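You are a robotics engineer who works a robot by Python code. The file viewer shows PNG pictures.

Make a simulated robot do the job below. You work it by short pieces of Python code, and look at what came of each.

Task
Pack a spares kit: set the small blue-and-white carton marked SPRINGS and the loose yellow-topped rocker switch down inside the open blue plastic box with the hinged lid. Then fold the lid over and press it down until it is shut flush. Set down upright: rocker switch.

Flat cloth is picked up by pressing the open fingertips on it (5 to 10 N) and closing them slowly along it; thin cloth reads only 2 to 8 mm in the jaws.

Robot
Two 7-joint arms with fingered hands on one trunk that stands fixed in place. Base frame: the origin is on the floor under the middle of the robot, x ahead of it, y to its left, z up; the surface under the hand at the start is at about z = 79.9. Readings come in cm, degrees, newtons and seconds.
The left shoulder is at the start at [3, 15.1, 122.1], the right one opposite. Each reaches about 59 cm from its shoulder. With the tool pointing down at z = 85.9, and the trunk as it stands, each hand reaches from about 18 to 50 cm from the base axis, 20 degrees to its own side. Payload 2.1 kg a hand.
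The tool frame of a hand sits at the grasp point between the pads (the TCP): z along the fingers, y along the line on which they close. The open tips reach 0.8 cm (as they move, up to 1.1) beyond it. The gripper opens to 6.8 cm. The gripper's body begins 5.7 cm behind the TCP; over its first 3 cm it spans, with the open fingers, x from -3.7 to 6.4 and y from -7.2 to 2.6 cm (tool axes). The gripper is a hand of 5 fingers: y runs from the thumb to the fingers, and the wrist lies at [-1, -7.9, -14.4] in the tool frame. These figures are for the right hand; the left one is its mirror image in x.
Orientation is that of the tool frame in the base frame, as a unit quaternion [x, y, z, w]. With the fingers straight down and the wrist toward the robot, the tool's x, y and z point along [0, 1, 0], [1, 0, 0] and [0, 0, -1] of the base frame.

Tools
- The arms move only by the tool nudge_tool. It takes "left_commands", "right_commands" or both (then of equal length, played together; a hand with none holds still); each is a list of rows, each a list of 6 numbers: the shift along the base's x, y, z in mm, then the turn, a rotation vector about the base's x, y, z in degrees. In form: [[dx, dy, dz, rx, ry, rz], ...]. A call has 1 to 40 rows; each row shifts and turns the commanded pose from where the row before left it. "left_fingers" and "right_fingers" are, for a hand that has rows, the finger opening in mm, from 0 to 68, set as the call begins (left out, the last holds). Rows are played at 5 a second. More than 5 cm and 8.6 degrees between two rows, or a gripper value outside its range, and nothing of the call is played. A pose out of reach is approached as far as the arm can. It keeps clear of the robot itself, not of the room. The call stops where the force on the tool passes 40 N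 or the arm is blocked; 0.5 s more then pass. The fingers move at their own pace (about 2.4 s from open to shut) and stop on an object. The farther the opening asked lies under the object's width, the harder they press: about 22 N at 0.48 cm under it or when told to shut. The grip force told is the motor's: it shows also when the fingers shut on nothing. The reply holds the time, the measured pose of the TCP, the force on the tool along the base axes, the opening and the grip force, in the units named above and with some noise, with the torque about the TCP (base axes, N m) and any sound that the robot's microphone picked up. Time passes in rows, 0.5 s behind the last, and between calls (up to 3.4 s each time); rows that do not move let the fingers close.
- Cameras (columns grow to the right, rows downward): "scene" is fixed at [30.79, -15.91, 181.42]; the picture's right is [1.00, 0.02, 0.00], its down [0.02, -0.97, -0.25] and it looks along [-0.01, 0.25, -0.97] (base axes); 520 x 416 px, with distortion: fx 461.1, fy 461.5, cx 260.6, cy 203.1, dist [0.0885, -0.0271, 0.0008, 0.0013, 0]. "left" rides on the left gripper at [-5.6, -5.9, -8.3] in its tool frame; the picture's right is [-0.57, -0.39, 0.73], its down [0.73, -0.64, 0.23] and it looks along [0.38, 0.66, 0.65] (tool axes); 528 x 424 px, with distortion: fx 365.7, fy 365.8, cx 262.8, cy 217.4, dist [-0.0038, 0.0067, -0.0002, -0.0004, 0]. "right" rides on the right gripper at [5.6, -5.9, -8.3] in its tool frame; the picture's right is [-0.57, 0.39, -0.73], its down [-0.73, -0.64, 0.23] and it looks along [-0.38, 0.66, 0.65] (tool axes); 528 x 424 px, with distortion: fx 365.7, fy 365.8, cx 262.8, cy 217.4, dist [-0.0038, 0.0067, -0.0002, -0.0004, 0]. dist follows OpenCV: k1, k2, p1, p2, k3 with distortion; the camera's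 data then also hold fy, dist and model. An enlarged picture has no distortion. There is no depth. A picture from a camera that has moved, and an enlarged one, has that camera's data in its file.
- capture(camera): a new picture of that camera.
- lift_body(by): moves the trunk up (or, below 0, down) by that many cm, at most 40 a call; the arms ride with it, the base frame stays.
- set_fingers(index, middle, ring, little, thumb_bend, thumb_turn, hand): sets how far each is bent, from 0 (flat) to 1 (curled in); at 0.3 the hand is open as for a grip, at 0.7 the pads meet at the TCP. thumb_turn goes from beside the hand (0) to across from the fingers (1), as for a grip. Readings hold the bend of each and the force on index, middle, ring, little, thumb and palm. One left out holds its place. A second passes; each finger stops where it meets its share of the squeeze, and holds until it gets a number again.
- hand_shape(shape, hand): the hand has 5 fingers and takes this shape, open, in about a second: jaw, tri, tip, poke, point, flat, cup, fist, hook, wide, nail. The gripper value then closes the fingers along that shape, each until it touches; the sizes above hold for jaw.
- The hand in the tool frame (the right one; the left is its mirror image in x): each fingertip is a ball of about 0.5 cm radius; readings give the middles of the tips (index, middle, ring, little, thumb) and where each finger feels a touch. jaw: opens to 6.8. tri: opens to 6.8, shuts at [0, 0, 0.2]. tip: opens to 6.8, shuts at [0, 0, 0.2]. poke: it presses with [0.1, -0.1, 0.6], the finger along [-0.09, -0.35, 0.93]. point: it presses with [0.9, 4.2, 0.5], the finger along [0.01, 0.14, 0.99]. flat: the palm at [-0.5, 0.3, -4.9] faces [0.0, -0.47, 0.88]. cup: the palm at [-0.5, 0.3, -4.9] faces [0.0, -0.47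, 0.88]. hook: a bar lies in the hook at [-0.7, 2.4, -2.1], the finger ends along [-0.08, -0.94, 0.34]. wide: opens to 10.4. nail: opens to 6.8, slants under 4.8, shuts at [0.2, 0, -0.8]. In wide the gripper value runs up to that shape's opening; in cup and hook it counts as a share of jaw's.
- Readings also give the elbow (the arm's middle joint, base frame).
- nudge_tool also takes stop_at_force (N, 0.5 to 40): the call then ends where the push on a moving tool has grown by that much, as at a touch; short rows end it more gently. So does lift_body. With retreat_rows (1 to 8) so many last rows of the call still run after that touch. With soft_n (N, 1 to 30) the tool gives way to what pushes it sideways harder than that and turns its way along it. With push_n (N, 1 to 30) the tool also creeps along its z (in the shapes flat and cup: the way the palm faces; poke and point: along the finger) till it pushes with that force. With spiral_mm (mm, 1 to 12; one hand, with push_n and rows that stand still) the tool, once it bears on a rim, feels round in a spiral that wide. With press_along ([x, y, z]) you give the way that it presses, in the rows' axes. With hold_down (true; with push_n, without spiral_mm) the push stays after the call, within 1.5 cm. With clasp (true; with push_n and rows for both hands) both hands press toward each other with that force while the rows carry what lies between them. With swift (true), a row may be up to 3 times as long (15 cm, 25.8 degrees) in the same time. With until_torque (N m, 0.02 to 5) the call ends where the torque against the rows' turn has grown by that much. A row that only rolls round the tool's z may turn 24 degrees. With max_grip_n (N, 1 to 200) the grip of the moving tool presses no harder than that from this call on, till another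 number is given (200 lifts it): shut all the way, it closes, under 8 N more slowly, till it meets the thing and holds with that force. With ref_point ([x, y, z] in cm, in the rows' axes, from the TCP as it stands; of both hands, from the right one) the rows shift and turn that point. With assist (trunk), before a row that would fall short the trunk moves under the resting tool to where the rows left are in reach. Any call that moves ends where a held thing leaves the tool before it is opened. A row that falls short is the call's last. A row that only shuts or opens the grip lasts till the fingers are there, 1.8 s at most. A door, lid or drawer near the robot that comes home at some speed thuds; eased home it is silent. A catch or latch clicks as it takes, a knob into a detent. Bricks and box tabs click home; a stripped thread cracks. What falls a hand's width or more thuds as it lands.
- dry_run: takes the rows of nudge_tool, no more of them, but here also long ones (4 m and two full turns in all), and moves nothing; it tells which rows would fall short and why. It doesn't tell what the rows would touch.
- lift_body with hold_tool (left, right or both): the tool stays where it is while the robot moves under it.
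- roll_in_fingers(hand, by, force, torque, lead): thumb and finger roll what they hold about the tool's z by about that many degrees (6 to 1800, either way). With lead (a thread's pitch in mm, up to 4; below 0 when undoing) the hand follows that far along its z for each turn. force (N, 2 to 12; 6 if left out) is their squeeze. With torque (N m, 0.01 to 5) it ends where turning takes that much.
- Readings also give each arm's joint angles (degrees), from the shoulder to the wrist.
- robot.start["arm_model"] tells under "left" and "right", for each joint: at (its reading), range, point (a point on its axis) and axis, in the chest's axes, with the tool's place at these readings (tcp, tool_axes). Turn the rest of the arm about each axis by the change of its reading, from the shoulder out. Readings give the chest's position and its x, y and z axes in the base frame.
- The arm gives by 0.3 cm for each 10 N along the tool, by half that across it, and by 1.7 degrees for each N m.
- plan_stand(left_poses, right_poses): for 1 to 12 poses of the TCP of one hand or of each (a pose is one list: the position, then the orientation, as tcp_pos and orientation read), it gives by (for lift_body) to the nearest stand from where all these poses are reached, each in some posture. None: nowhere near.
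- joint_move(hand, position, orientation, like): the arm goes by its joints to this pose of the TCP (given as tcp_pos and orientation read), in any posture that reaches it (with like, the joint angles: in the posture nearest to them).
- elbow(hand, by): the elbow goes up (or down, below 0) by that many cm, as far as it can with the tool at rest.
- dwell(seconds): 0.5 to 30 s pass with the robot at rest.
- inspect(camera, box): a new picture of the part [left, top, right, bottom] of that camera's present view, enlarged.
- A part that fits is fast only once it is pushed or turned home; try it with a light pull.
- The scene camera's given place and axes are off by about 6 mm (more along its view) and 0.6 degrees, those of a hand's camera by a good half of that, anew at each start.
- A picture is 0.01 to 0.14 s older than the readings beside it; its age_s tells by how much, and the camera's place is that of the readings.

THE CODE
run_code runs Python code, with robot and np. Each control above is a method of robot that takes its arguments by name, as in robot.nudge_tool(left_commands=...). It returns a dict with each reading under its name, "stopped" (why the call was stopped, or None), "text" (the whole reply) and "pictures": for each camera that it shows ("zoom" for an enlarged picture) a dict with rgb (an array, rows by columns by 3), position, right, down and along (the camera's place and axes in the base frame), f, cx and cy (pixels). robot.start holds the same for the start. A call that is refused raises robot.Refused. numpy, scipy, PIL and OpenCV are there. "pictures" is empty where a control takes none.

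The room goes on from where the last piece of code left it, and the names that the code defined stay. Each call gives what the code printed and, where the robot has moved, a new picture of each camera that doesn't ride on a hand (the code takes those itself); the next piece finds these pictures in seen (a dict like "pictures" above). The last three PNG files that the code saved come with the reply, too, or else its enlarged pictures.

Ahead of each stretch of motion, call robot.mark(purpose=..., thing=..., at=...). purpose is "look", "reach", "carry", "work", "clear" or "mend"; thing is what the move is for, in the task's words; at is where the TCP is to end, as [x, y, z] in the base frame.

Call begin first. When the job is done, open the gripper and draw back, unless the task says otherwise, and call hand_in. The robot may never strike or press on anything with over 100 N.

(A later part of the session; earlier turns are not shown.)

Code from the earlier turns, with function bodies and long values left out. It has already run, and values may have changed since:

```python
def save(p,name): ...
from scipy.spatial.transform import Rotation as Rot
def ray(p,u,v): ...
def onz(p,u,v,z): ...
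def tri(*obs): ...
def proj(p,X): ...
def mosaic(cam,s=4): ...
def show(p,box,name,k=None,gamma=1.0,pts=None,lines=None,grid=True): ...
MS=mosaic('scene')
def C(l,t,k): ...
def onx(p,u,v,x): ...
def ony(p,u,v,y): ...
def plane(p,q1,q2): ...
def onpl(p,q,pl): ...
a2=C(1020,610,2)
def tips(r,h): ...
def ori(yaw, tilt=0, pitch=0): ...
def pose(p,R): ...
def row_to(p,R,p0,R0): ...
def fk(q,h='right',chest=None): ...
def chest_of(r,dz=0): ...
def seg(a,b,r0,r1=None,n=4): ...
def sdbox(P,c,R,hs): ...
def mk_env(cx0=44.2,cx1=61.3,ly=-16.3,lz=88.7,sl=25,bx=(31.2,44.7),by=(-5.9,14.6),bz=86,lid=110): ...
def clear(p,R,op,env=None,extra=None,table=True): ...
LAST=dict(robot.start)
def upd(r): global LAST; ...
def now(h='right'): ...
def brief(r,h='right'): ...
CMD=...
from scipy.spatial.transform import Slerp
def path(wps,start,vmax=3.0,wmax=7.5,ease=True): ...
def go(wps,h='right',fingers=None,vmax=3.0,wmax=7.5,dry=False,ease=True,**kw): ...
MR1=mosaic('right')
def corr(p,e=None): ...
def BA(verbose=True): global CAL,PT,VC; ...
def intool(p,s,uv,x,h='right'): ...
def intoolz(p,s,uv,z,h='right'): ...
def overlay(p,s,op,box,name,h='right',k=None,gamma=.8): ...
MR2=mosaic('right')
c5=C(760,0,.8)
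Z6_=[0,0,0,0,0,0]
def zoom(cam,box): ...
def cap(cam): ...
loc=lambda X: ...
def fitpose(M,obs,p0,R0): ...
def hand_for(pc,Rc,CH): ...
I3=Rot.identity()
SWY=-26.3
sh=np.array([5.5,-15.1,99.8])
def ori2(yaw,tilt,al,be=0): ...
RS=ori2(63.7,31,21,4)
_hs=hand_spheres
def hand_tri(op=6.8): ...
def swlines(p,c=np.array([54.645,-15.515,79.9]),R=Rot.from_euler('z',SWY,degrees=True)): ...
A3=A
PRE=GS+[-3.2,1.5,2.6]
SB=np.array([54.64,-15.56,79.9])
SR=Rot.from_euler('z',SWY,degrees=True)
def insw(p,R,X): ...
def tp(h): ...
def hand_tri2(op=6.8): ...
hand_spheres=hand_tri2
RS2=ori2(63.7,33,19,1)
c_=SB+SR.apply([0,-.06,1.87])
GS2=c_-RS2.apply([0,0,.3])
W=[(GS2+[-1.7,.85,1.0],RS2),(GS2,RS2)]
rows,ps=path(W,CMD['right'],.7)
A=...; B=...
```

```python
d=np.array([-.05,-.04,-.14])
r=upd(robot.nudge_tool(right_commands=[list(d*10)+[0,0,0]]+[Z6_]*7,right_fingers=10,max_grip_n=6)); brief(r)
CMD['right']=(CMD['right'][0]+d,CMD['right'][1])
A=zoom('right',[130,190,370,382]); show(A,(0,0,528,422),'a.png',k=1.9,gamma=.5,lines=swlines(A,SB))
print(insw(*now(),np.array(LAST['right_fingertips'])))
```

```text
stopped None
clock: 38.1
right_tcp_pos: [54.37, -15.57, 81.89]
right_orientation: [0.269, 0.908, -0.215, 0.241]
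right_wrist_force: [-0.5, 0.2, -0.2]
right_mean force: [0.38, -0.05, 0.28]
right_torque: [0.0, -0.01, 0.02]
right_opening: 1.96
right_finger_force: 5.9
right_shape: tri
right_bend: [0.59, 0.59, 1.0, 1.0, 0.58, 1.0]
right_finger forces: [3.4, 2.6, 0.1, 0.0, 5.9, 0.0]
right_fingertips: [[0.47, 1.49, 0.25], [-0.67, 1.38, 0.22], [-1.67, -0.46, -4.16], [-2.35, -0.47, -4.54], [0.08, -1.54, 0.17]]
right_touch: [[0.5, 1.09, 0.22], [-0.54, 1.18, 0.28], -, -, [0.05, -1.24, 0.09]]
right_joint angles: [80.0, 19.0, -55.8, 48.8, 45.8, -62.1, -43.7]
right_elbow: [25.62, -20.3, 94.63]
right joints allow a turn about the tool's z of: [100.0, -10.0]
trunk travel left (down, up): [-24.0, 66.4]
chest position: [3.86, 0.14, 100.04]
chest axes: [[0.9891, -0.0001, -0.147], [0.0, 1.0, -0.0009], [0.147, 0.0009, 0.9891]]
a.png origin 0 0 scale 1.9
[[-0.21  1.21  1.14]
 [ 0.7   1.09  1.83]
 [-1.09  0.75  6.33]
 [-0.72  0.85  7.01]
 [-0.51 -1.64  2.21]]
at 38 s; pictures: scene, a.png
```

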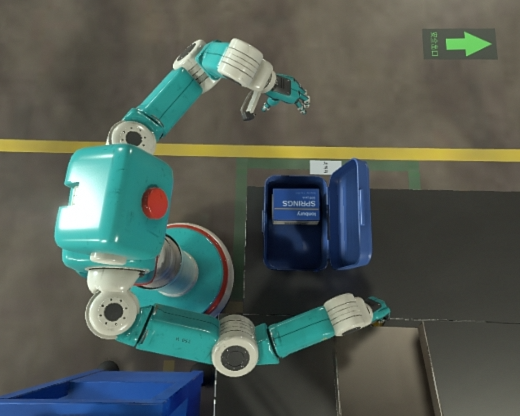

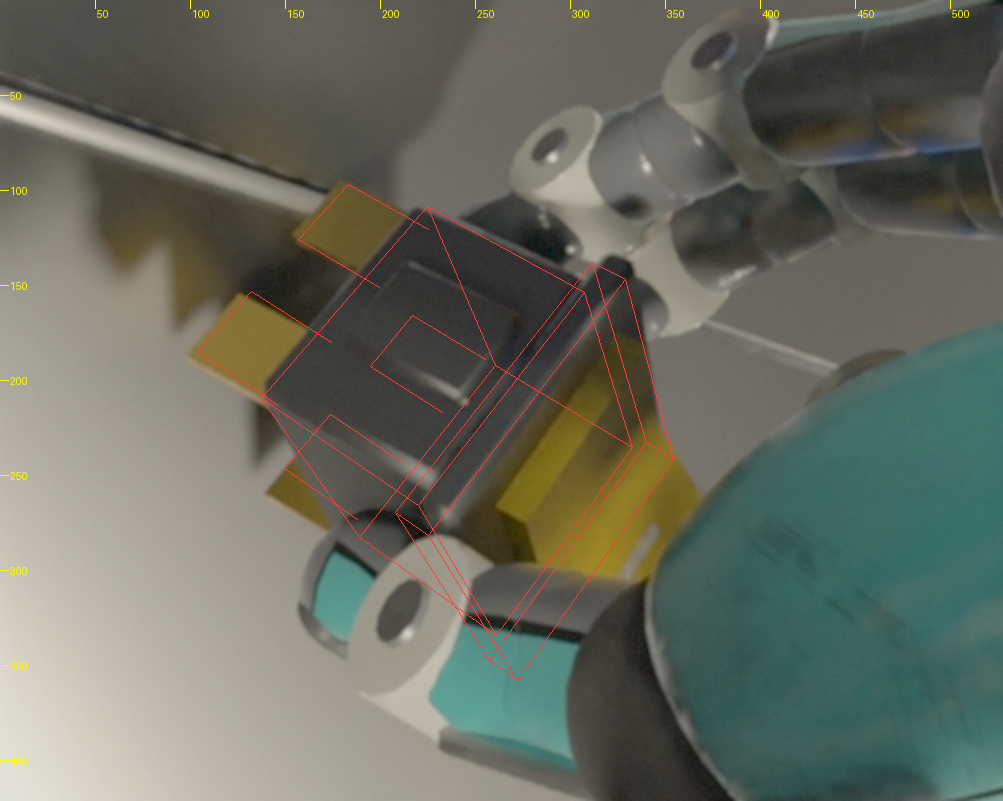

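```python
RP=Rot.from_euler('z',28,degrees=True)*RS2
TP=np.array([38.8,0.0,82.3])
print(clear(TP,RP,4)[:4])
g=CMD['right'][0]
W=[(g+[-.9,.5,.9],RS2),(PRE+[0,.3,-.3],RS),([48.6,-12.3,85.3],RS),([44.6,-11.3,86.7],RS),([40.2,-9.2,88.3],RS),([38.9,-4,88.3],Slerp([0,1],Rot.concatenate([RS,RP]))(.6)),(TP+[0,0,3.5],RP)]
ps=go(W,vmax=1.8,wmax=6,dry=True)
for p,R in ps: print(p,clear(p,R,2.2,table=False)[:2])
```

```text
[('table', (0.8, 'idx')), ('bright', (2.1, 'th3')), ('bnear', (3.3, 'cam')), ('bfar', (4.0, 'curl'))]
18 every row is in reach
right fingertips at the last pose, as now bent (base frame): [[38.8, 1.2, 84.9], [39.6, 1.3, 85.6], [37.8, 0.8, 90.1], [38.3, 1.0, 90.9], [38.7, -1.5, 86.0]]
[ 54.08 -15.29  82.29] [('chute', (0.8, 'th10')), ('cw0', (1.1, 'cam'))]
[ 53.27 -14.81  83.  ] [('chute', (0.6, 'th7')), ('cw0', (1.5, 'flange'))]
[ 52.03 -13.95  83.82] [('chute', (1.1, 'th6')), ('cw0', (2.2, 'flange'))]
[ 50.69 -13.18  84.5 ] [('chute', (1.5, 'th3')), ('cw0', (2.7, 'flange'))]
[ 49.21 -12.52  85.07] [('chute', (1.9, 'th3')), ('lid', (2.2, 'idx'))]
[ 47.68 -12.04  85.64] [('lid', (1.7, 'idx')), ('chute', (2.2, 'th3'))]
[ 46.09 -11.69  86.18] [('lid', (1.9, 'idx')), ('cw0', (2.3, 'th3'))]
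[ 44.53 -11.28  86.72] [('lid', (2.0, 'mid')), ('cw0', (3.1, 'th3'))]
[ 42.85 -10.72  87.39] [('lid', (2.2, 'mid')), ('bright', (3.9, 'idx'))]
[ 41.22 -10.03  88.03] [('lid', (3.3, 'mid')), ('bright', (3.9, 'idx'))]
[40.18 -9.16 88.3 ] [('bright', (3.5, 'idx')), ('lid', (4.2, 'mid'))]
[39.61 -7.86 88.3 ] [('bright', (2.8, 'idx')), ('lid', (4.5, 'mid'))]
[39.17 -6.16 88.3 ] [('bright', (2.6, 'idx')), ('lid', (4.8, 'mid'))]
[38.93 -4.44 88.3 ] [('bright', (3.3, 'idx')), ('bfar', (5.1, 'mid'))]
[38.86 -2.94 88.06] [('bright', (3.6, 'th0')), ('bfar', (5.1, 'mid'))]
[38.82 -1.48 87.14] [('bright', (3.2, 'th0')), ('bfar', (4.7, 'mid'))]
[38.8  -0.49 86.26] [('bright', (3.3, 'th0')), ('bfar', (4.4, 'mid'))]
[38.8  0.  85.8] [('bright', (3.5, 'th0')), ('bfar', (4.3, 'mid'))]
at 38 s; pictures: scene
```

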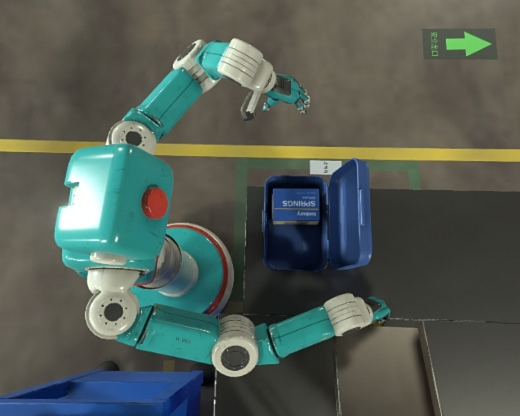

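```python
W[0]=(g+[-.9,.8,.75],RS2)
robot.mark(purpose='carry',thing='rocker switch',at=[float(v) for v in TP])
r=go(W,vmax=1.7,wmax=6)
A=zoom('right',[160,210,340,354]); show(A,(0,0,528,422),'a.png',k=1.9,gamma=.45)
B=zoom('scene',[240,190,360,286]); show(B,(0,0,520,416),'b.png',k=1.5,gamma=.7)
```

```text
stopped None
clock: 42.2
right_tcp_pos: [38.56, 0.04, 85.9]
right_orientation: [0.043, 0.946, -0.152, 0.284]
right_wrist_force: [-0.5, -0.2, -0.8]
right_torque: [0.02, 0.0, -0.04]
right_opening: 1.78
right_finger_force: 5.2
right_shape: tri
right_bend: [0.6, 0.6, 1.0, 1.0, 0.59, 1.0]
right_finger forces: [2.9, 2.8, 0.0, 0.1, 5.6, 0.0]
right_fingertips: [[0.56, 1.32, 0.28], [-0.61, 1.25, 0.2], [-1.57, -0.27, -4.24], [-2.53, -0.26, -4.75], [0.08, -1.54, 0.17]]
right_touch: [[0.51, 1.08, 0.29], [-0.65, 1.03, 0.27], -, -, [0.0, -1.28, 0.14]]
right_joint angles: [73.8, 21.8, -61.8, 112.1, 46.6, -88.0, -20.6]
right_elbow: [24.78, -21.24, 92.27]
right joints allow a turn about the tool's z of: [140.0, -170.0]
trunk travel left (down, up): [-24.0, 66.4]
chest position: [3.81, 0.17, 100.04]
chest axes: [[0.9892, -0.0002, -0.1465], [0.0, 1.0, -0.0012], [0.1465, 0.0012, 0.9892]]
a.png origin 0 0 scale 1.9
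b.png origin 0 0 scale 1.5
at 42 s; pictures: scene, a.png, b.png
```

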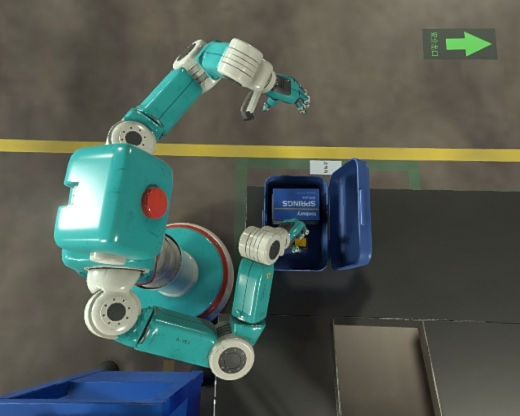

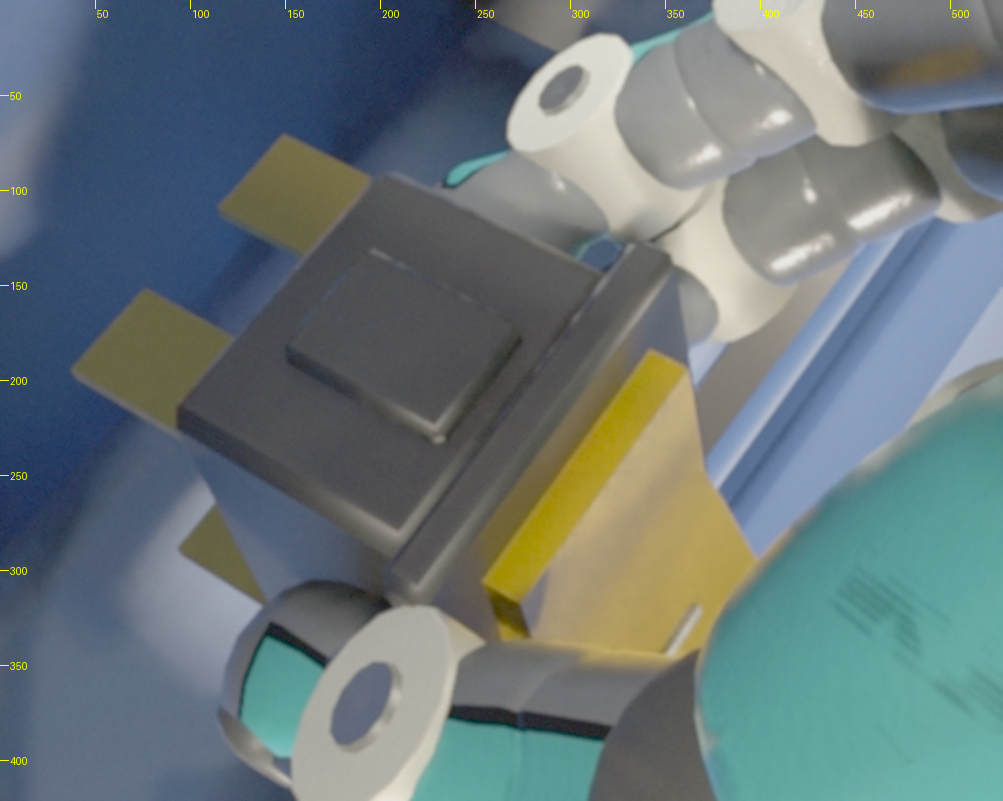

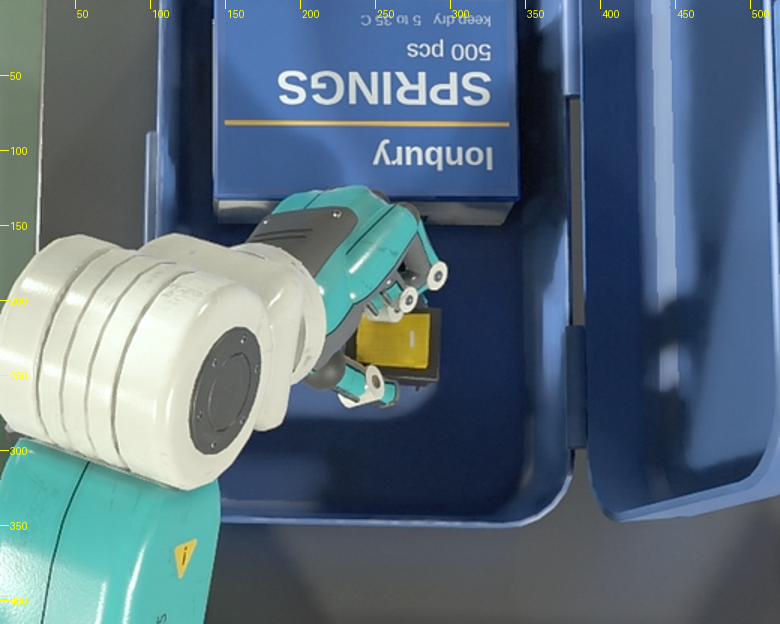

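```python
SM={'nlo':[-1.13,.92,0],'nli':[-1.13,.29,0],'nri':[-1.13,-.29,0],'nro':[-1.13,-.92,0],'fro':[1.05,-.92,0],'ynl':[-1.165,.835,3.08],'ynr':[-1.165,-.835,3.08]}
SM={k:np.array(v) for k,v in SM.items()}
u=C(0,0,1.8)
p_,R_=fitpose(SM,[(A3,'nlo',u(319,137)),(A3,'nli',u(272,197)),(A3,'nri',u(226,259)),(A3,'nro',u(179,322)),(A3,'fro',u(260,420)),(A3,'ynl',u(604,336)),(A3,'ynr',u(480,509))],SB,SR)
u=C(0,0,1.9)
ps_,Rs_=fitpose(SM,[(A,'nlo',u(283,133)),(A,'nli',u(218,209)),(A,'nri',u(146,288)),(A,'nro',u(71,370)),(A,'fro',u(178,549)),(A,'ynl',u(686,365)),(A,'ynr',u(521,601))],np.array([38.8,0,83.8]),I3)
show(A,(0,0,528,422),'a.png',k=1.9,gamma=.45,lines=swlines(A,ps_,Rs_))
```

```text
fit [ 54.45 -15.55  80.06] ZYX [-26.72  -0.18  -0.11] rms 0.015
fit [38.67 -0.16 84.04] ZYX [-3.   -0.22 -2.77] rms 0.029
a.png origin 0 0 scale 1.9
at 42 s; pictures: a.png
```

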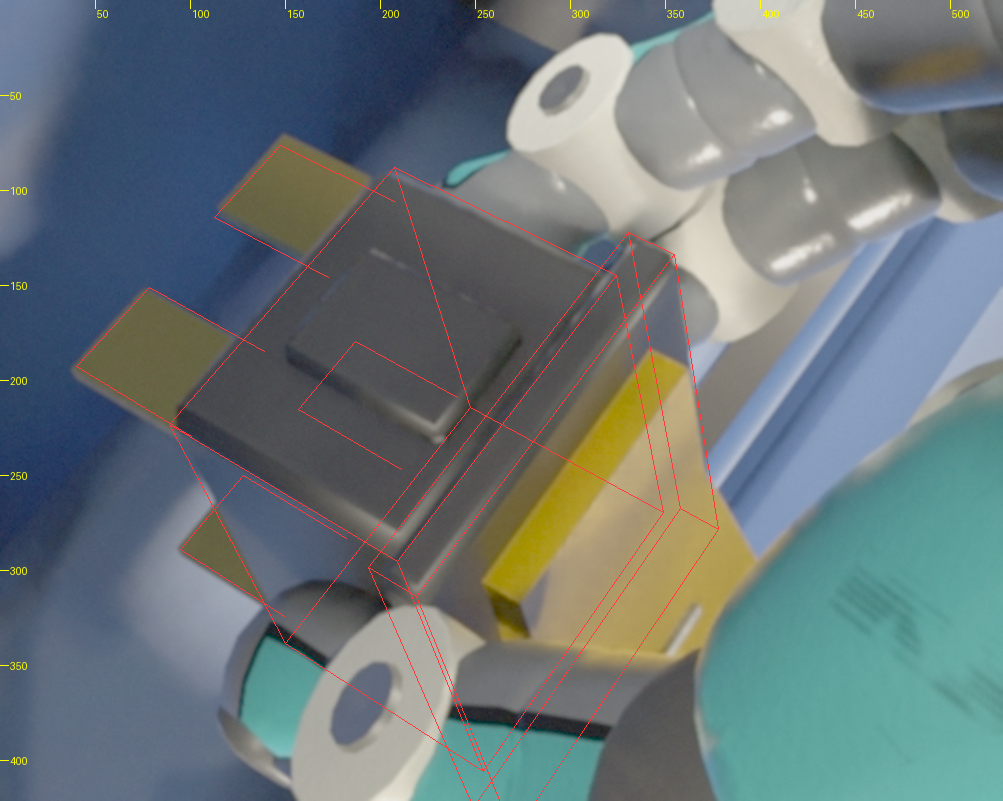

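```python
pC,RC=CMD['right']; RL=Rot.from_euler('x',2.7,degrees=True)*RC
print(clear(pC+[0,.1,-3.9],RL,4)[:4])
rows,ps=path([(pC+[0,.1,-3.2],RL)],CMD['right'],vmax=.6,ease=False)
rows+=[[0,0,-1.0,0,0,0]]*9
r=upd(robot.nudge_tool(right_commands=rows,stop_at_force=1.5)); brief(r); CMD['right']=now()
A=zoom('right',[160,210,340,354]); show(A,(0,0,528,422),'a.png',k=1.9,gamma=.45)
B=zoom('scene',[240,190,360,286]); show(B,(0,0,520,416),'b.png',k=1.5,gamma=.7)
```

```text
[('table', (0.5, 'idx')), ('bright', (2.1, 'th3')), ('bnear', (2.9, 'cam')), ('bfar', (3.9, 'curl'))]
stopped stopped in row 13 (right hand): the force on the tool changed by as much as was asked; the commanded pose now lies on the row's line, as far along as the tool got
clock: 45.5
right_tcp_pos: [38.6, 0.31, 82.18]
right_orientation: [0.048, 0.949, -0.13, 0.283]
right_wrist_force: [-0.3, 1.0, 0.2]
right_torque: [0.03, -0.01, -0.01]
right_opening: 1.72
right_finger_force: 6.1
right_shape: tri
right_bend: [0.6, 0.6, 1.0, 1.0, 0.59, 1.0]
right_finger forces: [3.6, 2.7, 0.0, 0.1, 6.0, 0.0]
right_fingertips: [[0.54, 1.32, 0.26], [-0.61, 1.25, 0.2], [-1.66, -0.19, -4.46], [-2.53, -0.26, -4.75], [0.08, -1.54, 0.17]]
right_touch: [[0.53, 1.1, 0.31], [-0.64, 1.08, 0.32], -, -, [-0.01, -1.36, 0.14]]
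right_joint angles: [67.2, 24.1, -64.0, 112.1, 41.1, -80.4, -20.7]
right_elbow: [23.74, -21.76, 89.94]
right joints allow a turn about the tool's z of: [150.0, -180.0]
trunk travel left (down, up): [-24.0, 66.4]
chest position: [3.8, 0.17, 100.04]
chest axes: [[0.9892, -0.0002, -0.1464], [0.0, 1.0, -0.0012], [0.1464, 0.0012, 0.9892]]
stopped in row 13 (right hand): the force on the tool changed by as much as was asked; the commanded pose now lies on the row's line, as far along as the tool got
a.png origin 0 0 scale 1.9
b.png origin 0 0 scale 1.5
at 45 s; pictures: scene, a.png, b.png
```

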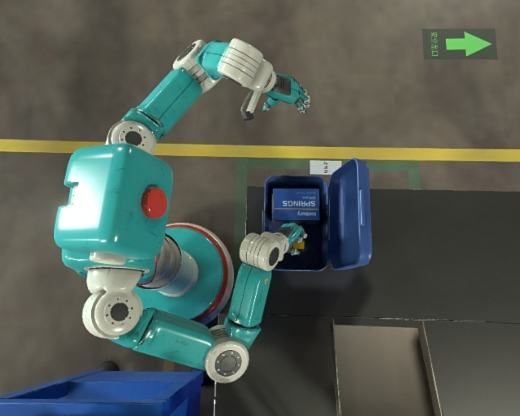

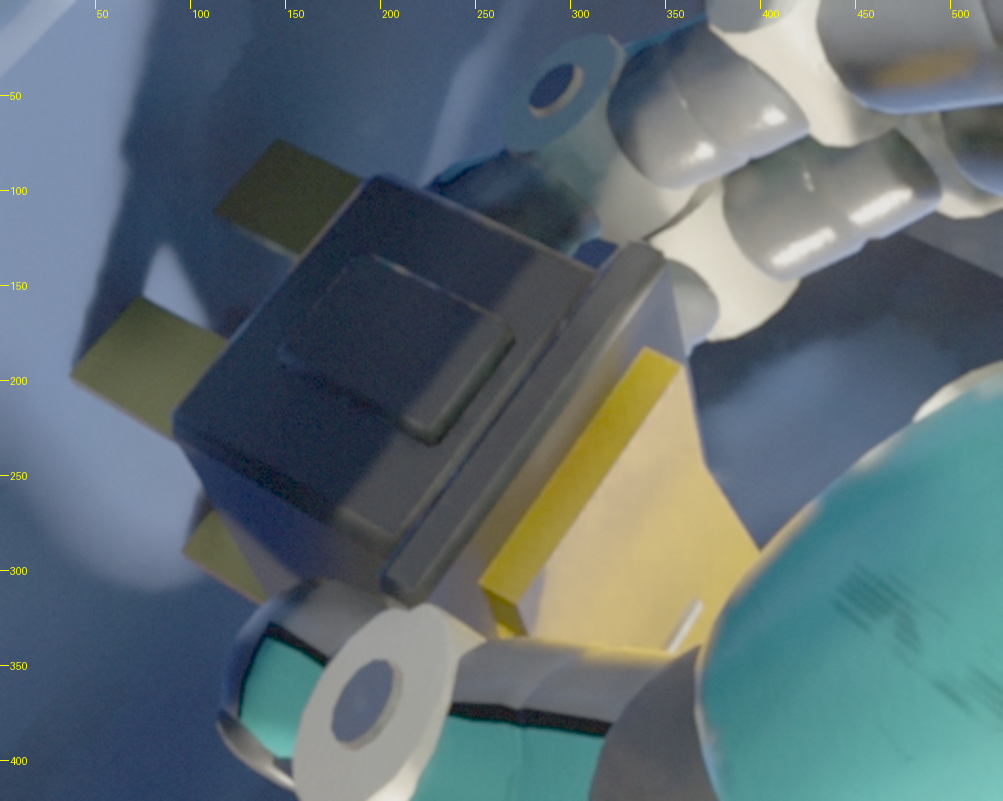

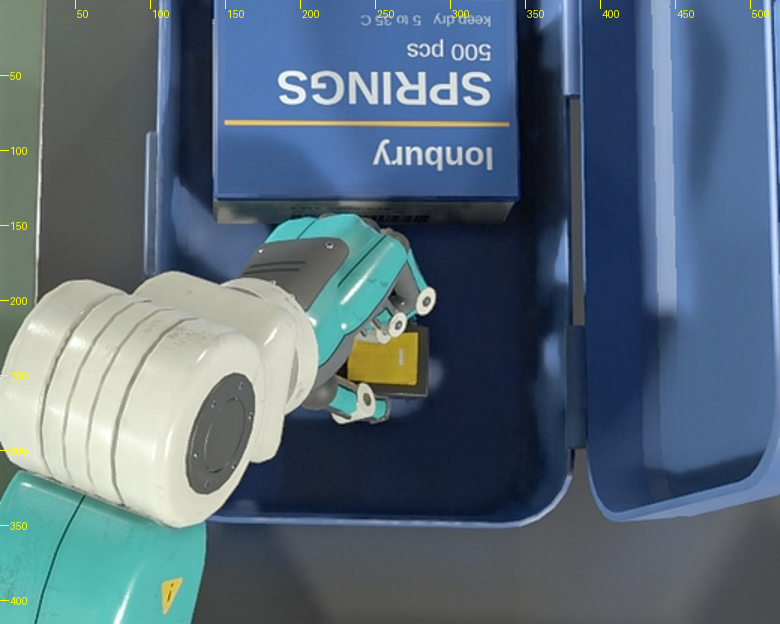

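```python
S=VC['S']; HG=np.array([45.03,84.2])
def lid2w(r_,n_,th,y):
    a_=np.radians(th); return np.array([HG[0]-r_*np.cos(a_)+n_*np.sin(a_),y,HG[1]+r_*np.sin(a_)+n_*np.cos(a_)])
def w2lid(X,th):
    a_=np.radians(th); X=np.atleast_2d(X); dx,dz=X[:,0]-HG[0],X[:,2]-HG[1]; return np.c_[-dx*np.cos(a_)+dz*np.sin(a_),dx*np.sin(a_)+dz*np.cos(a_),X[:,1]]
def at_r(p,q,r_,th):
    o=lid2w(r_,0,th,0); n=lid2w(1,0,th,0)-lid2w(0,0,th,0); return w2lid(onpl(p,q,(o,n)),th)[0]
print('side rim',[ony(VC['R2'],*c5(*q),-5.5) for q in [(540,365),(990,357)]])
th=106
print('rim',at_r(S,a2(827,480),13.85,th),'sil',at_r(S,a2(918,480),13.3,th),'wall end',at_r(S,a2(901,480),13.8,th),'inner flat',at_r(S,a2(706,500),1.5,th),'inner wall end',at_r(S,a2(664,500),.5,th),'tab',w2lid(PT['tabL'],th),w2lid(PT['tabR'],th))
def lidlines(p,th,D=3.0):
    L=[]
    for n_,ins in ((0,0),(D-.9,0.05),(D,1.1)):
        pts=[]
        for (rc,yc,a0) in ((11.4,12.8,0),(2.7,12.8,90),(2.7,-3,180),(11.4,-3,270)):
            for a_ in np.radians(np.linspace(a0,a0+90,6)): pts.append(proj(p,lid2w(rc+(2.5-ins)*np.cos(a_),n_,th,yc+(2.5-ins)*np.sin(a_))))
        L.append(pts+pts[:1])
    return L
show(MR2,(1200,0,2112,600),'a.png',k=1,gamma=.6,lines=lidlines(VC['R2'],th)); show(MS,(1280,610,1520,1110),'b.png',k=2,gamma=.7,lines=lidlines(S,th)); show(MR1,(550,100,1250,760),'c.png',k=1.3,gamma=.65,lines=lidlines(VC['R1'],th))
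```

```text
side rim [array([45.79, -5.5 , 87.14]), array([48.34, -5.5 , 95.76])]
rim [13.85 -0.03  4.11] sil [13.3   2.65  4.46] wall end [13.8   1.92  4.29] inner flat [1.5  2.88 6.49] inner wall end [0.5  2.12 6.64] tab [[14.62  0.32  8.32]] [[14.52  0.41  1.73]]
a.png origin 1200 0 scale 1
b.png origin 1280 610 scale 2
c.png origin 550 100 scale 1.3
at 45 s; pictures: a.png, b.png, c.png
```

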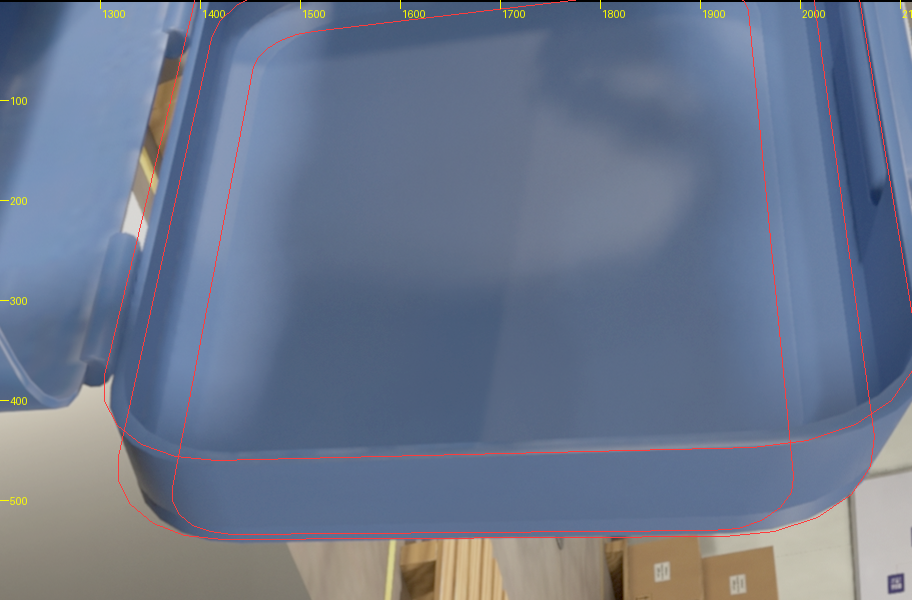

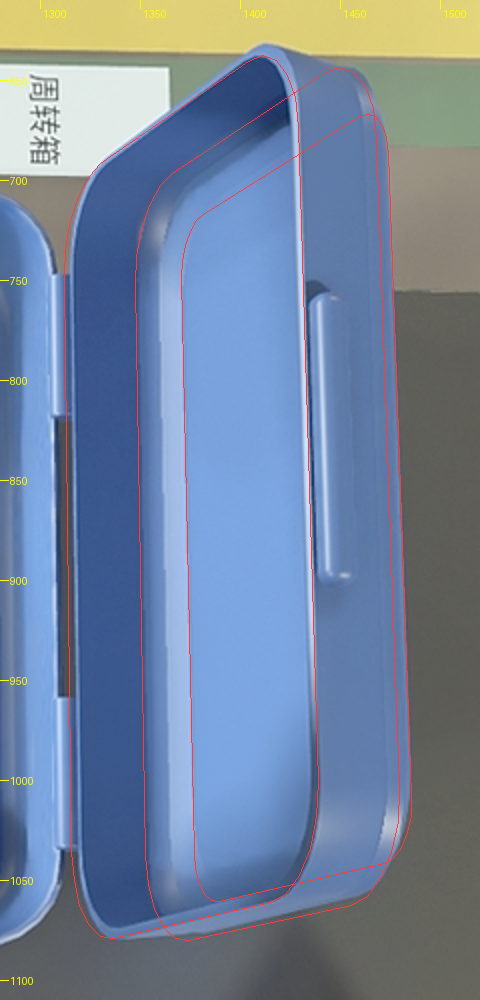

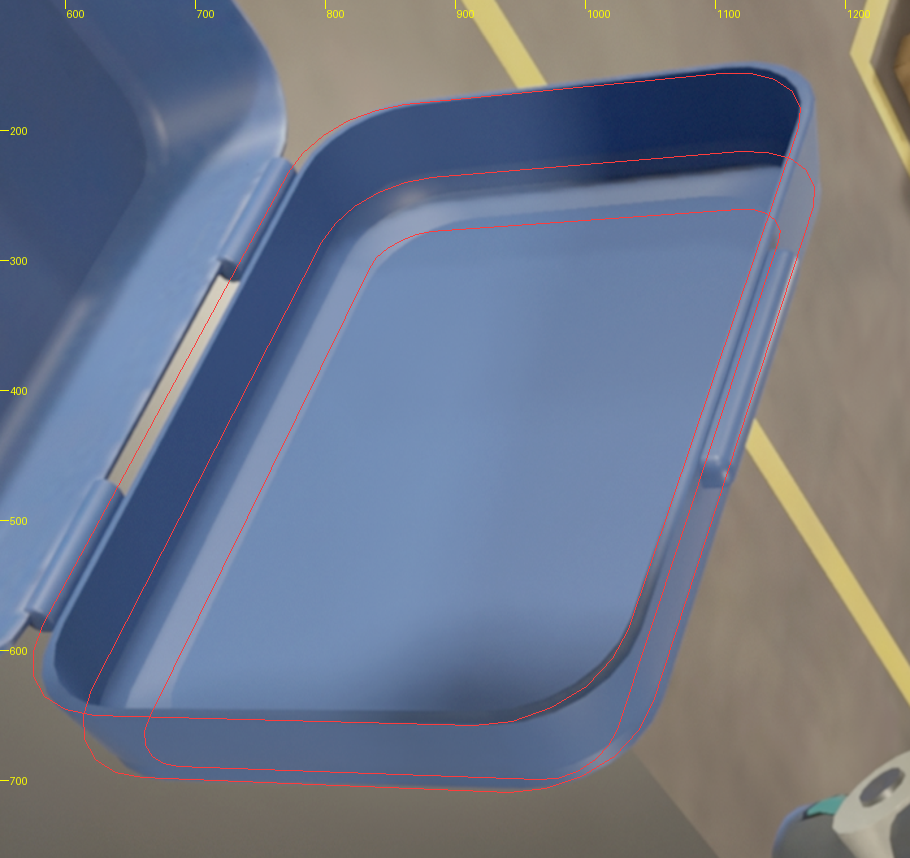

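```python
def sd_lid(P,th):
    Q=w2lid(P,th); I=np.eye(3)
    d1=sdbox(Q,np.array([7.1,1.0,4.95]),I,np.array([6.8,1.0,10.45])); d2=sdbox(Q,np.array([7.1,1.5,4.95]),I,np.array([5.8,.5,9.45]))-1.0
    d3=sdbox(Q,np.array([14.25,.35,5.05]),I,np.array([.45,.25,3.55])); return np.minimum(np.minimum(d1,d2),d3)
def lidpose(th,rf,pitch,yaw,op,y=5.3,gap=0):
    R=ori(yaw,0,pitch); return lid2w(rf,3.5+gap,th,y)-R.apply([.55,op/2+.45,.28]),R
def lidcheck(p,R,op,th):
    S_,N=hand_spheres(op); P=p+R.apply(S_[:,:3]); d=sd_lid(P,th)-S_[:,3]; out={}
    for n,v in zip(N,d):
        n='th' if n.startswith('th') else n; out[n]=min(out.get(n,9),round(float(v),1))
    m=np.array([n.startswith('th') for n in N]); fall=None
    for t in range(int(th),-1,-1):
        if (sd_lid(P[m],t)-S_[m,3]).min()<0: fall=t;break
    return {k:v for k,v in out.items() if v<2},fall
for op in (4.5,5.5):
  for th,pi,rf in ((106,0,12.5),(106,10,12.5),(90,10,12.5),(75,15,12.5),(60,22,12.3),(45,28,12.2),(30,33,12.2),(15,35,12.2),(0,35,12.2)):
    p,R=lidpose(th,rf,pi,20,op); print(op,th,pi,p,p+R.apply([-1,-7.9,-14.4]),lidcheck(p,R,op,th))
p0,R0c=now()
for yaw in (10,25,40):
  for th,pi in ((106,0),(106,10),(75,15),(45,25),(0,15),(0,30)):
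    p,R=lidpose(th,12.4,pi,yaw,5)
    t=robot.dry_run(right_commands=[row_to([38,0,92],ori(60,10,0),p0,R0c),row_to(p,R,np.array([38,0,92]),ori(60,10,0))])['text']; print(yaw,th,pi,t.split('\n')[0][:200])
```

```text
4.5 106 0 [49.49  3.86 95.53] [ 42.41   0.22 109.93] ({'idx': -0.3, 'mid': 0.4, 'palm': 1.7, 'curl': -0.2, 'th': 0.7}, 102)
4.5 106 10 [49.48  3.86 95.06] [ 40.17  -0.6  107.87] ({'idx': -0.5, 'mid': 0.2, 'palm': 1.2, 'curl': -0.8, 'th': 0.4}, 103)
4.5 90 10 [46.17  3.86 96.51] [ 36.86  -0.6  109.32] ({'idx': -0.2, 'mid': 0.5, 'curl': -0.2, 'th': 0.8}, 85)
4.5 75 15 [42.84  3.87 96.75] [ 32.51  -0.96 108.62] ({'idx': -0.1, 'mid': 0.4, 'curl': 0.1, 'th': 0.9}, 70)
4.5 60 22 [39.65  3.89 95.85] [ 28.04  -1.4  106.24] ({'idx': 0.0, 'mid': 0.4, 'curl': -0.0, 'th': 0.8}, 56)
4.5 45 28 [36.7   3.92 94.28] [ 24.14  -1.71 103.29] ({'idx': 0.1, 'mid': 0.3, 'curl': 0.0, 'th': 0.7}, 42)
4.5 30 33 [34.13  3.96 92.1 ] [20.88 -1.93 99.87] ({'idx': 0.0, 'mid': 0.2, 'curl': 0.2, 'th': 0.5}, 28)
4.5 15 35 [32.11  3.97 89.42] [18.61 -2.01 96.68] ({'idx': 0.0, 'mid': 0.1, 'curl': 0.6, 'th': 0.3}, None)
4.5 0 35 [30.79  3.97 86.38] [17.29 -2.01 93.65] ({'idx': -0.0, 'mid': -0.0, 'curl': 1.0, 'th': 1.0}, None)
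5.5 106 0 [49.02  3.69 95.53] [ 41.94   0.05 109.93] ({'idx': -0.4, 'mid': 0.3, 'palm': 1.6, 'curl': -0.5, 'th': 1.6}, 98)
5.5 106 10 [49.02  3.69 94.97] [ 39.7   -0.77 107.78] ({'idx': -0.6, 'mid': 0.1, 'palm': 1.1, 'curl': -1.0, 'th': 1.3}, 98)
5.5 90 10 [45.71  3.69 96.42] [ 36.39  -0.77 109.23] ({'idx': -0.3, 'mid': 0.4, 'palm': 1.9, 'curl': -0.3, 'th': 1.6}, 82)
5.5 75 15 [42.39  3.7  96.62] [ 32.06  -1.12 108.49] ({'idx': -0.2, 'mid': 0.4, 'curl': 0.0, 'th': 1.5}, 68)
5.5 60 22 [39.21  3.73 95.66] [ 27.6   -1.56 106.06] ({'idx': -0.1, 'mid': 0.4, 'curl': -0.1, 'th': 1.3}, 53)
5.5 45 28 [36.29  3.77 94.05] [ 23.72  -1.87 103.05] ({'idx': 0.0, 'mid': 0.3, 'curl': -0.0, 'th': 1.2}, 39)
5.5 30 33 [33.74  3.81 91.82] [20.48 -2.08 99.6 ] ({'idx': 0.0, 'mid': 0.2, 'curl': 0.2, 'th': 1.2}, 23)
5.5 15 35 [31.73  3.83 89.13] [18.23 -2.15 96.4 ] ({'idx': 0.0, 'mid': 0.1, 'curl': 0.5, 'th': 1.3}, None)
5.5 0 35 [30.4   3.83 86.09] [16.9  -2.15 93.36] ({'idx': -0.0, 'mid': -0.0, 'curl': 0.9, 'th': 1.8}, None)
10 106 0 every row is in reach
10 106 10 every row is in reach
10 75 15 every row is in reach
10 45 25 every row is in reach
10 0 15 every row is in reach
10 0 30 every row is in reach
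25 106 0 every row is in reach
25 106 10 every row is in reach
25 75 15 every row is in reach
25 45 25 every row is in reach
25 0 15 every row is in reach
25 0 30 every row is in reach
40 106 0 every row is in reach
40 106 10 every row is in reach
40 75 15 every row is in reach
40 45 25 every row is in reach
40 0 15 every row is in reach
40 0 30 every row is in reach
at 45 s; pictures: scene
```

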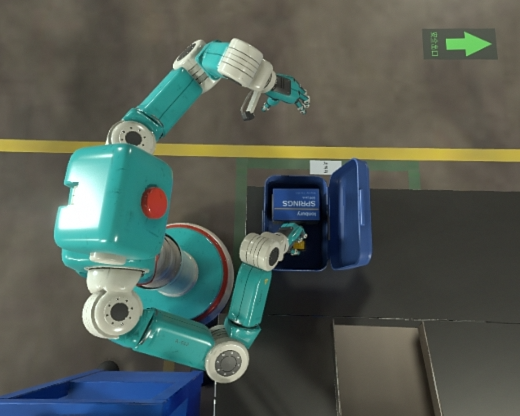

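```python
pC,RC=CMD['right']
robot.mark(purpose='clear',thing='rocker switch',at=[39,1.2,91])
r=upd(robot.nudge_tool(right_commands=[Z6_]*4,right_fingers=38)); print(r['stopped'],r['right_opening'],r['right_finger forces'])
if r['stopped'] is None and r['right_opening']>3.2:
    Rm=Slerp([0,1],Rot.concatenate([RC,ori(20,0,5)]))(.22)
    r=go([(pC+[-.5,.1,3.6],RC),([39,1.2,91],Rm)],vmax=2.0)
    r=upd(robot.hand_shape(shape='jaw',hand='right')); print(r['stopped'],r['right_fingertips'])
A=cap('right'); show(A,(0,0,528,424),'a.png',k=1.6,gamma=.6)
B=zoom('scene',[240,190,360,286]); show(B,(0,0,520,416),'b.png',k=1.5,gamma=.7)
```

```text
None 4.0 [0.0, 0.1, 0.1, 0.0, 0.1, 0.0]
stopped None
clock: 49.7
right_tcp_pos: [39.2, 1.1, 90.86]
right_orientation: [0.17, 0.953, -0.094, 0.231]
right_wrist_force: [0.3, 0.6, 0.8]
right_torque: [0.03, 0.01, 0.0]
right_opening: 4.0
right_finger_force: 0.1
right_shape: tri
right_bend: [0.47, 0.48, 0.95, 0.96, 0.45, 1.0]
right_finger forces: [0.0, 0.0, 0.0, 0.0, 0.1, 0.1]
right_fingertips: [[0.59, 2.41, 0.27], [-0.69, 2.36, 0.23], [-1.6, -0.51, -3.65], [-2.39, -0.47, -4.16], [-0.01, -2.48, 0.32]]
right_joint angles: [78.6, 16.8, -53.7, 108.4, 49.4, -94.0, -7.3]
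right_elbow: [25.86, -19.43, 94.14]
right joints allow a turn about the tool's z of: [60.0, -120.0]
trunk travel left (down, up): [-24.0, 66.4]
chest position: [3.59, 0.18, 99.92]
chest axes: [[0.9892, -0.0002, -0.1466], [0.0, 1.0, -0.0014], [0.1466, 0.0013, 0.9892]]
None [[0.39, 3.54, 0.34], [-0.72, 3.77, 0.33], [-1.83, 3.3, 0.21], [-2.75, 3.13, -0.89], [-0.07, -3.82, 0.09]]
a.png origin 0 0 scale 1.6
b.png origin 0 0 scale 1.5
at 51 s; pictures: scene, a.png, b.png
```

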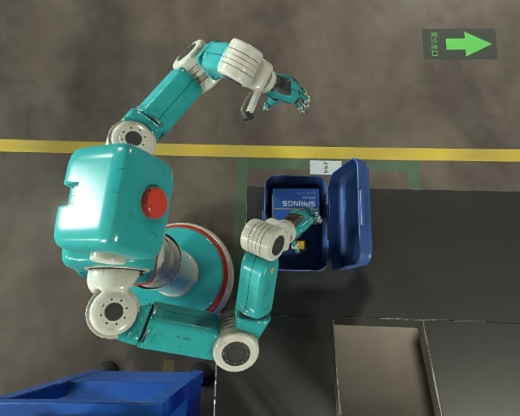

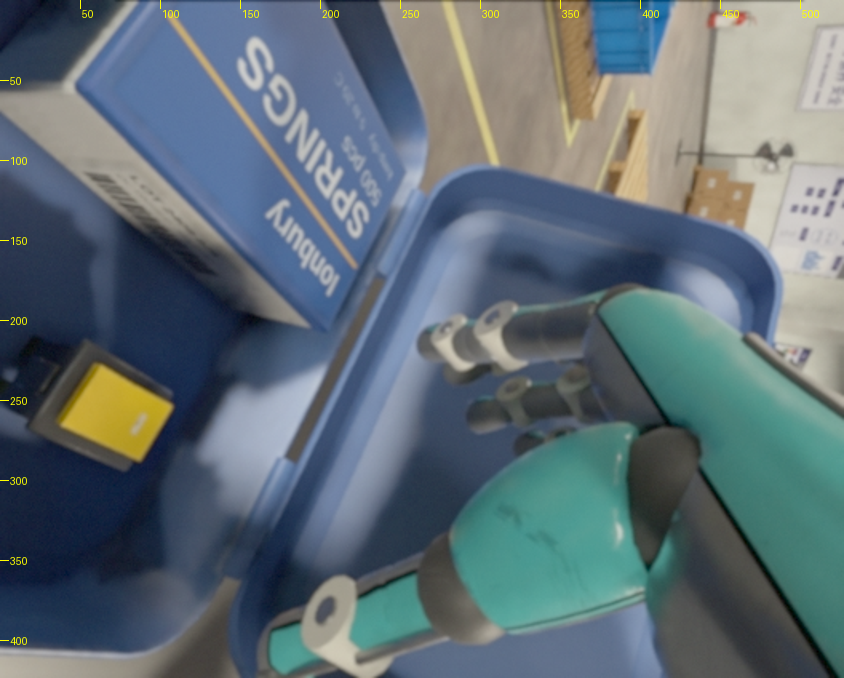

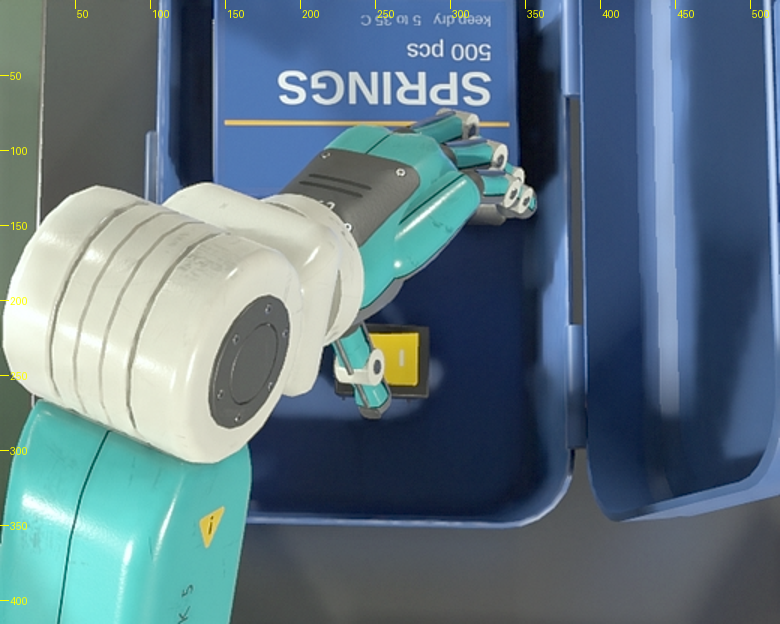

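```python
def hand_jaw2(op=6.8):
    S,N=_hs(op); keep=[i for i,n in enumerate(N) if n!='thumb']; S2,N2=hand_tri2(op); k2=[i for i,n in enumerate(N2) if n.startswith('th')]
    return np.vstack([S[keep],S2[k2]]),[N[i] for i in keep]+[N2[i] for i in k2]
hand_spheres=hand_jaw2
OP=4.8
pL,RLd=lidpose(106,12.3,5,18,OP,gap=.7)
W=[([41.5,2.3,97.3],ori(45,12,0)),([45.5,3.2,100.6],ori(24,2,4)),(pL+[.5,0,4.2],RLd),(pL,RLd)]
rows,ps=path(W,CMD['right'],2.2)
for p,R in ps: print(p,lidcheck(p,R,OP,106)[0])
ARC=[lidpose(th,rf,pi,yw,OP) for th,rf,pi,yw in ((98,12.3,7,18),(88,12.3,10,19),(78,12.3,14,20),(68,12.2,18,21),(60,12.1,22,22))]
rows2,ps2=path(ARC,ps[-1],1)
print(len(rows),len(rows2),robot.dry_run(right_commands=rows+rows2)['text'])
```

```text
[39.1   1.29 91.61] {}
[39.38  1.47 92.8 ] {}
[39.92  1.73 94.37] {}
[40.6   1.99 95.81] {}
[41.37  2.26 97.1 ] {}
[42.28  2.53 98.38] {}
[43.44  2.8  99.66] {}
[ 44.81   3.07 100.49] {}
[ 46.56   3.37 100.51] {'idx': 1.6, 'mid': 1.6}
[49.09  3.72 99.95] {}
[50.4   3.89 99.09] {'th': 1.0}
[50.35  3.89 97.49] {'idx': 1.3, 'mid': 1.6, 'th': 0.5}
[50.12  3.89 95.82] {'idx': 0.5, 'mid': 1.1, 'ring': 1.4, 'lit': 1.7, 'th': 0.3}
[49.9   3.89 94.9 ] {'idx': -0.0, 'mid': 0.9, 'ring': 1.1, 'lit': 1.1, 'palm': 1.2, 'th': 0.2}
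14 13 every row is in reach
right fingertips at the last pose, as now bent (base frame): [[42.9, 5.3, 96.6], [43.5, 4.3, 96.7], [43.4, 3.1, 96.7], [43.3, 2.0, 97.5], [36.6, 2.3, 94.0]]
at 51 s; pictures: scene
```

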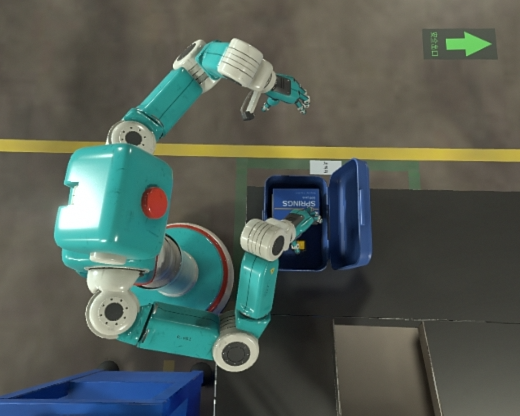

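```python
OP=5.6
pL,RLd=lidpose(106,12.6,3,18,OP,gap=.9)
W=[([41.5,2.3,97.5],ori(45,12,0)),([45.3,3.2,100.8],ori(24,2,3)),(pL+[.3,0,4.0],RLd),(pL,RLd)]
rows,ps=path(W,CMD['right'],2.2); print([lidcheck(p,R,OP,106)[0] for p,R in ps[-6:]])
robot.mark(purpose='reach',thing='lid of the blue box',at=[float(v) for v in pL])
r=go(W,vmax=2.2,fingers=56,max_grip_n=200)
if r['stopped'] is None:
    ARC=[lidpose(th,rf,pi,yw,OP) for th,rf,pi,yw in ((98,12.5,6,18),(88,12.4,10,19),(78,12.3,14,20),(68,12.2,18,21))]
    robot.mark(purpose='work',thing='lid of the blue box',at=[float(v) for v in ARC[-1][0]])
    r=go(ARC,vmax=1.0,stop_at_force=3)
A=cap('right'); show(A,(0,0,528,424),'a.png',k=1.6,gamma=.6,lines=lidlines(A,68))
B=zoom('scene',[235,140,395,290]); show(B,(0,0,520,416),'b.png',k=1.8,gamma=.7,lines=lidlines(B,68))
```

```text
[{'idx': 1.8, 'mid': 1.8}, {}, {'th': 1.8}, {'idx': 1.5, 'mid': 1.8, 'th': 1.3}, {'idx': 0.7, 'mid': 1.3, 'ring': 1.6, 'th': 0.9}, {'idx': 0.2, 'mid': 1.1, 'ring': 1.3, 'lit': 1.4, 'palm': 1.5, 'th': 0.8}]
stopped None
clock: 54.5
right_tcp_pos: [50.06, 3.71, 95.17]
right_orientation: [0.585, 0.81, 0.024, 0.019]
right_wrist_force: [-0.2, 0.0, 0.4]
right_torque: [0.0, -0.01, 0.01]
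right_opening: 5.73
right_finger_force: 0.1
right_shape: jaw
right_bend: [0.37, 0.37, 0.37, 0.37, 0.36, 0.98]
right_finger forces: [0.1, 0.0, 0.0, 0.0, 0.1, 0.0]
right_fingertips: [[0.35, 3.31, 0.28], [-0.66, 3.35, 0.32], [-1.84, 3.27, -0.03], [-2.77, 3.32, -0.99], [-0.02, -3.3, 0.19]]
right_joint angles: [106.5, 0.4, -73.2, 48.0, 64.9, -72.4, 29.6]
right_elbow: [26.64, -12.86, 103.39]
right joints allow a turn about the tool's z of: [30.0, -30.0]
trunk travel left (down, up): [-24.0, 66.4]
chest position: [3.81, 0.09, 99.64]
chest axes: [[0.9888, -0.0003, -0.1495], [0.0, 1.0, -0.0017], [0.1495, 0.0016, 0.9888]]
stopped None
clock: 59.5
right_tcp_pos: [41.17, 3.59, 95.85]
right_orientation: [0.559, 0.814, 0.128, 0.092]
right_wrist_force: [-0.6, -0.1, -0.2]
right_torque: [0.04, -0.01, -0.01]
right_opening: 5.8
right_finger_force: 0.0
right_shape: jaw
right_bend: [0.37, 0.37, 0.37, 0.37, 0.36, 0.98]
right_finger forces: [0.0, 0.0, 0.0, 0.1, 0.1, 0.0]
right_fingertips: [[0.4, 3.28, 0.3], [-0.66, 3.35, 0.32], [-1.84, 3.27, -0.03], [-2.77, 3.32, -0.99], [0.01, -3.37, 0.26]]
right_joint angles: [102.7, 22.1, -74.7, 107.6, 49.2, -80.1, 63.7]
right_elbow: [26.55, -21.2, 102.0]
right joints allow a turn about the tool's z of: [120.0, -120.0]
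trunk travel left (down, up): [-23.6, 66.8]
chest position: [3.67, 0.16, 99.76]
chest axes: [[0.9889, -0.0002, -0.1485], [0.0, 1.0, -0.0013], [0.1485, 0.0013, 0.9889]]
a.png origin 0 0 scale 1.6
b.png origin 0 0 scale 1.8
at 59 s; pictures: scene, a.png, b.png
```

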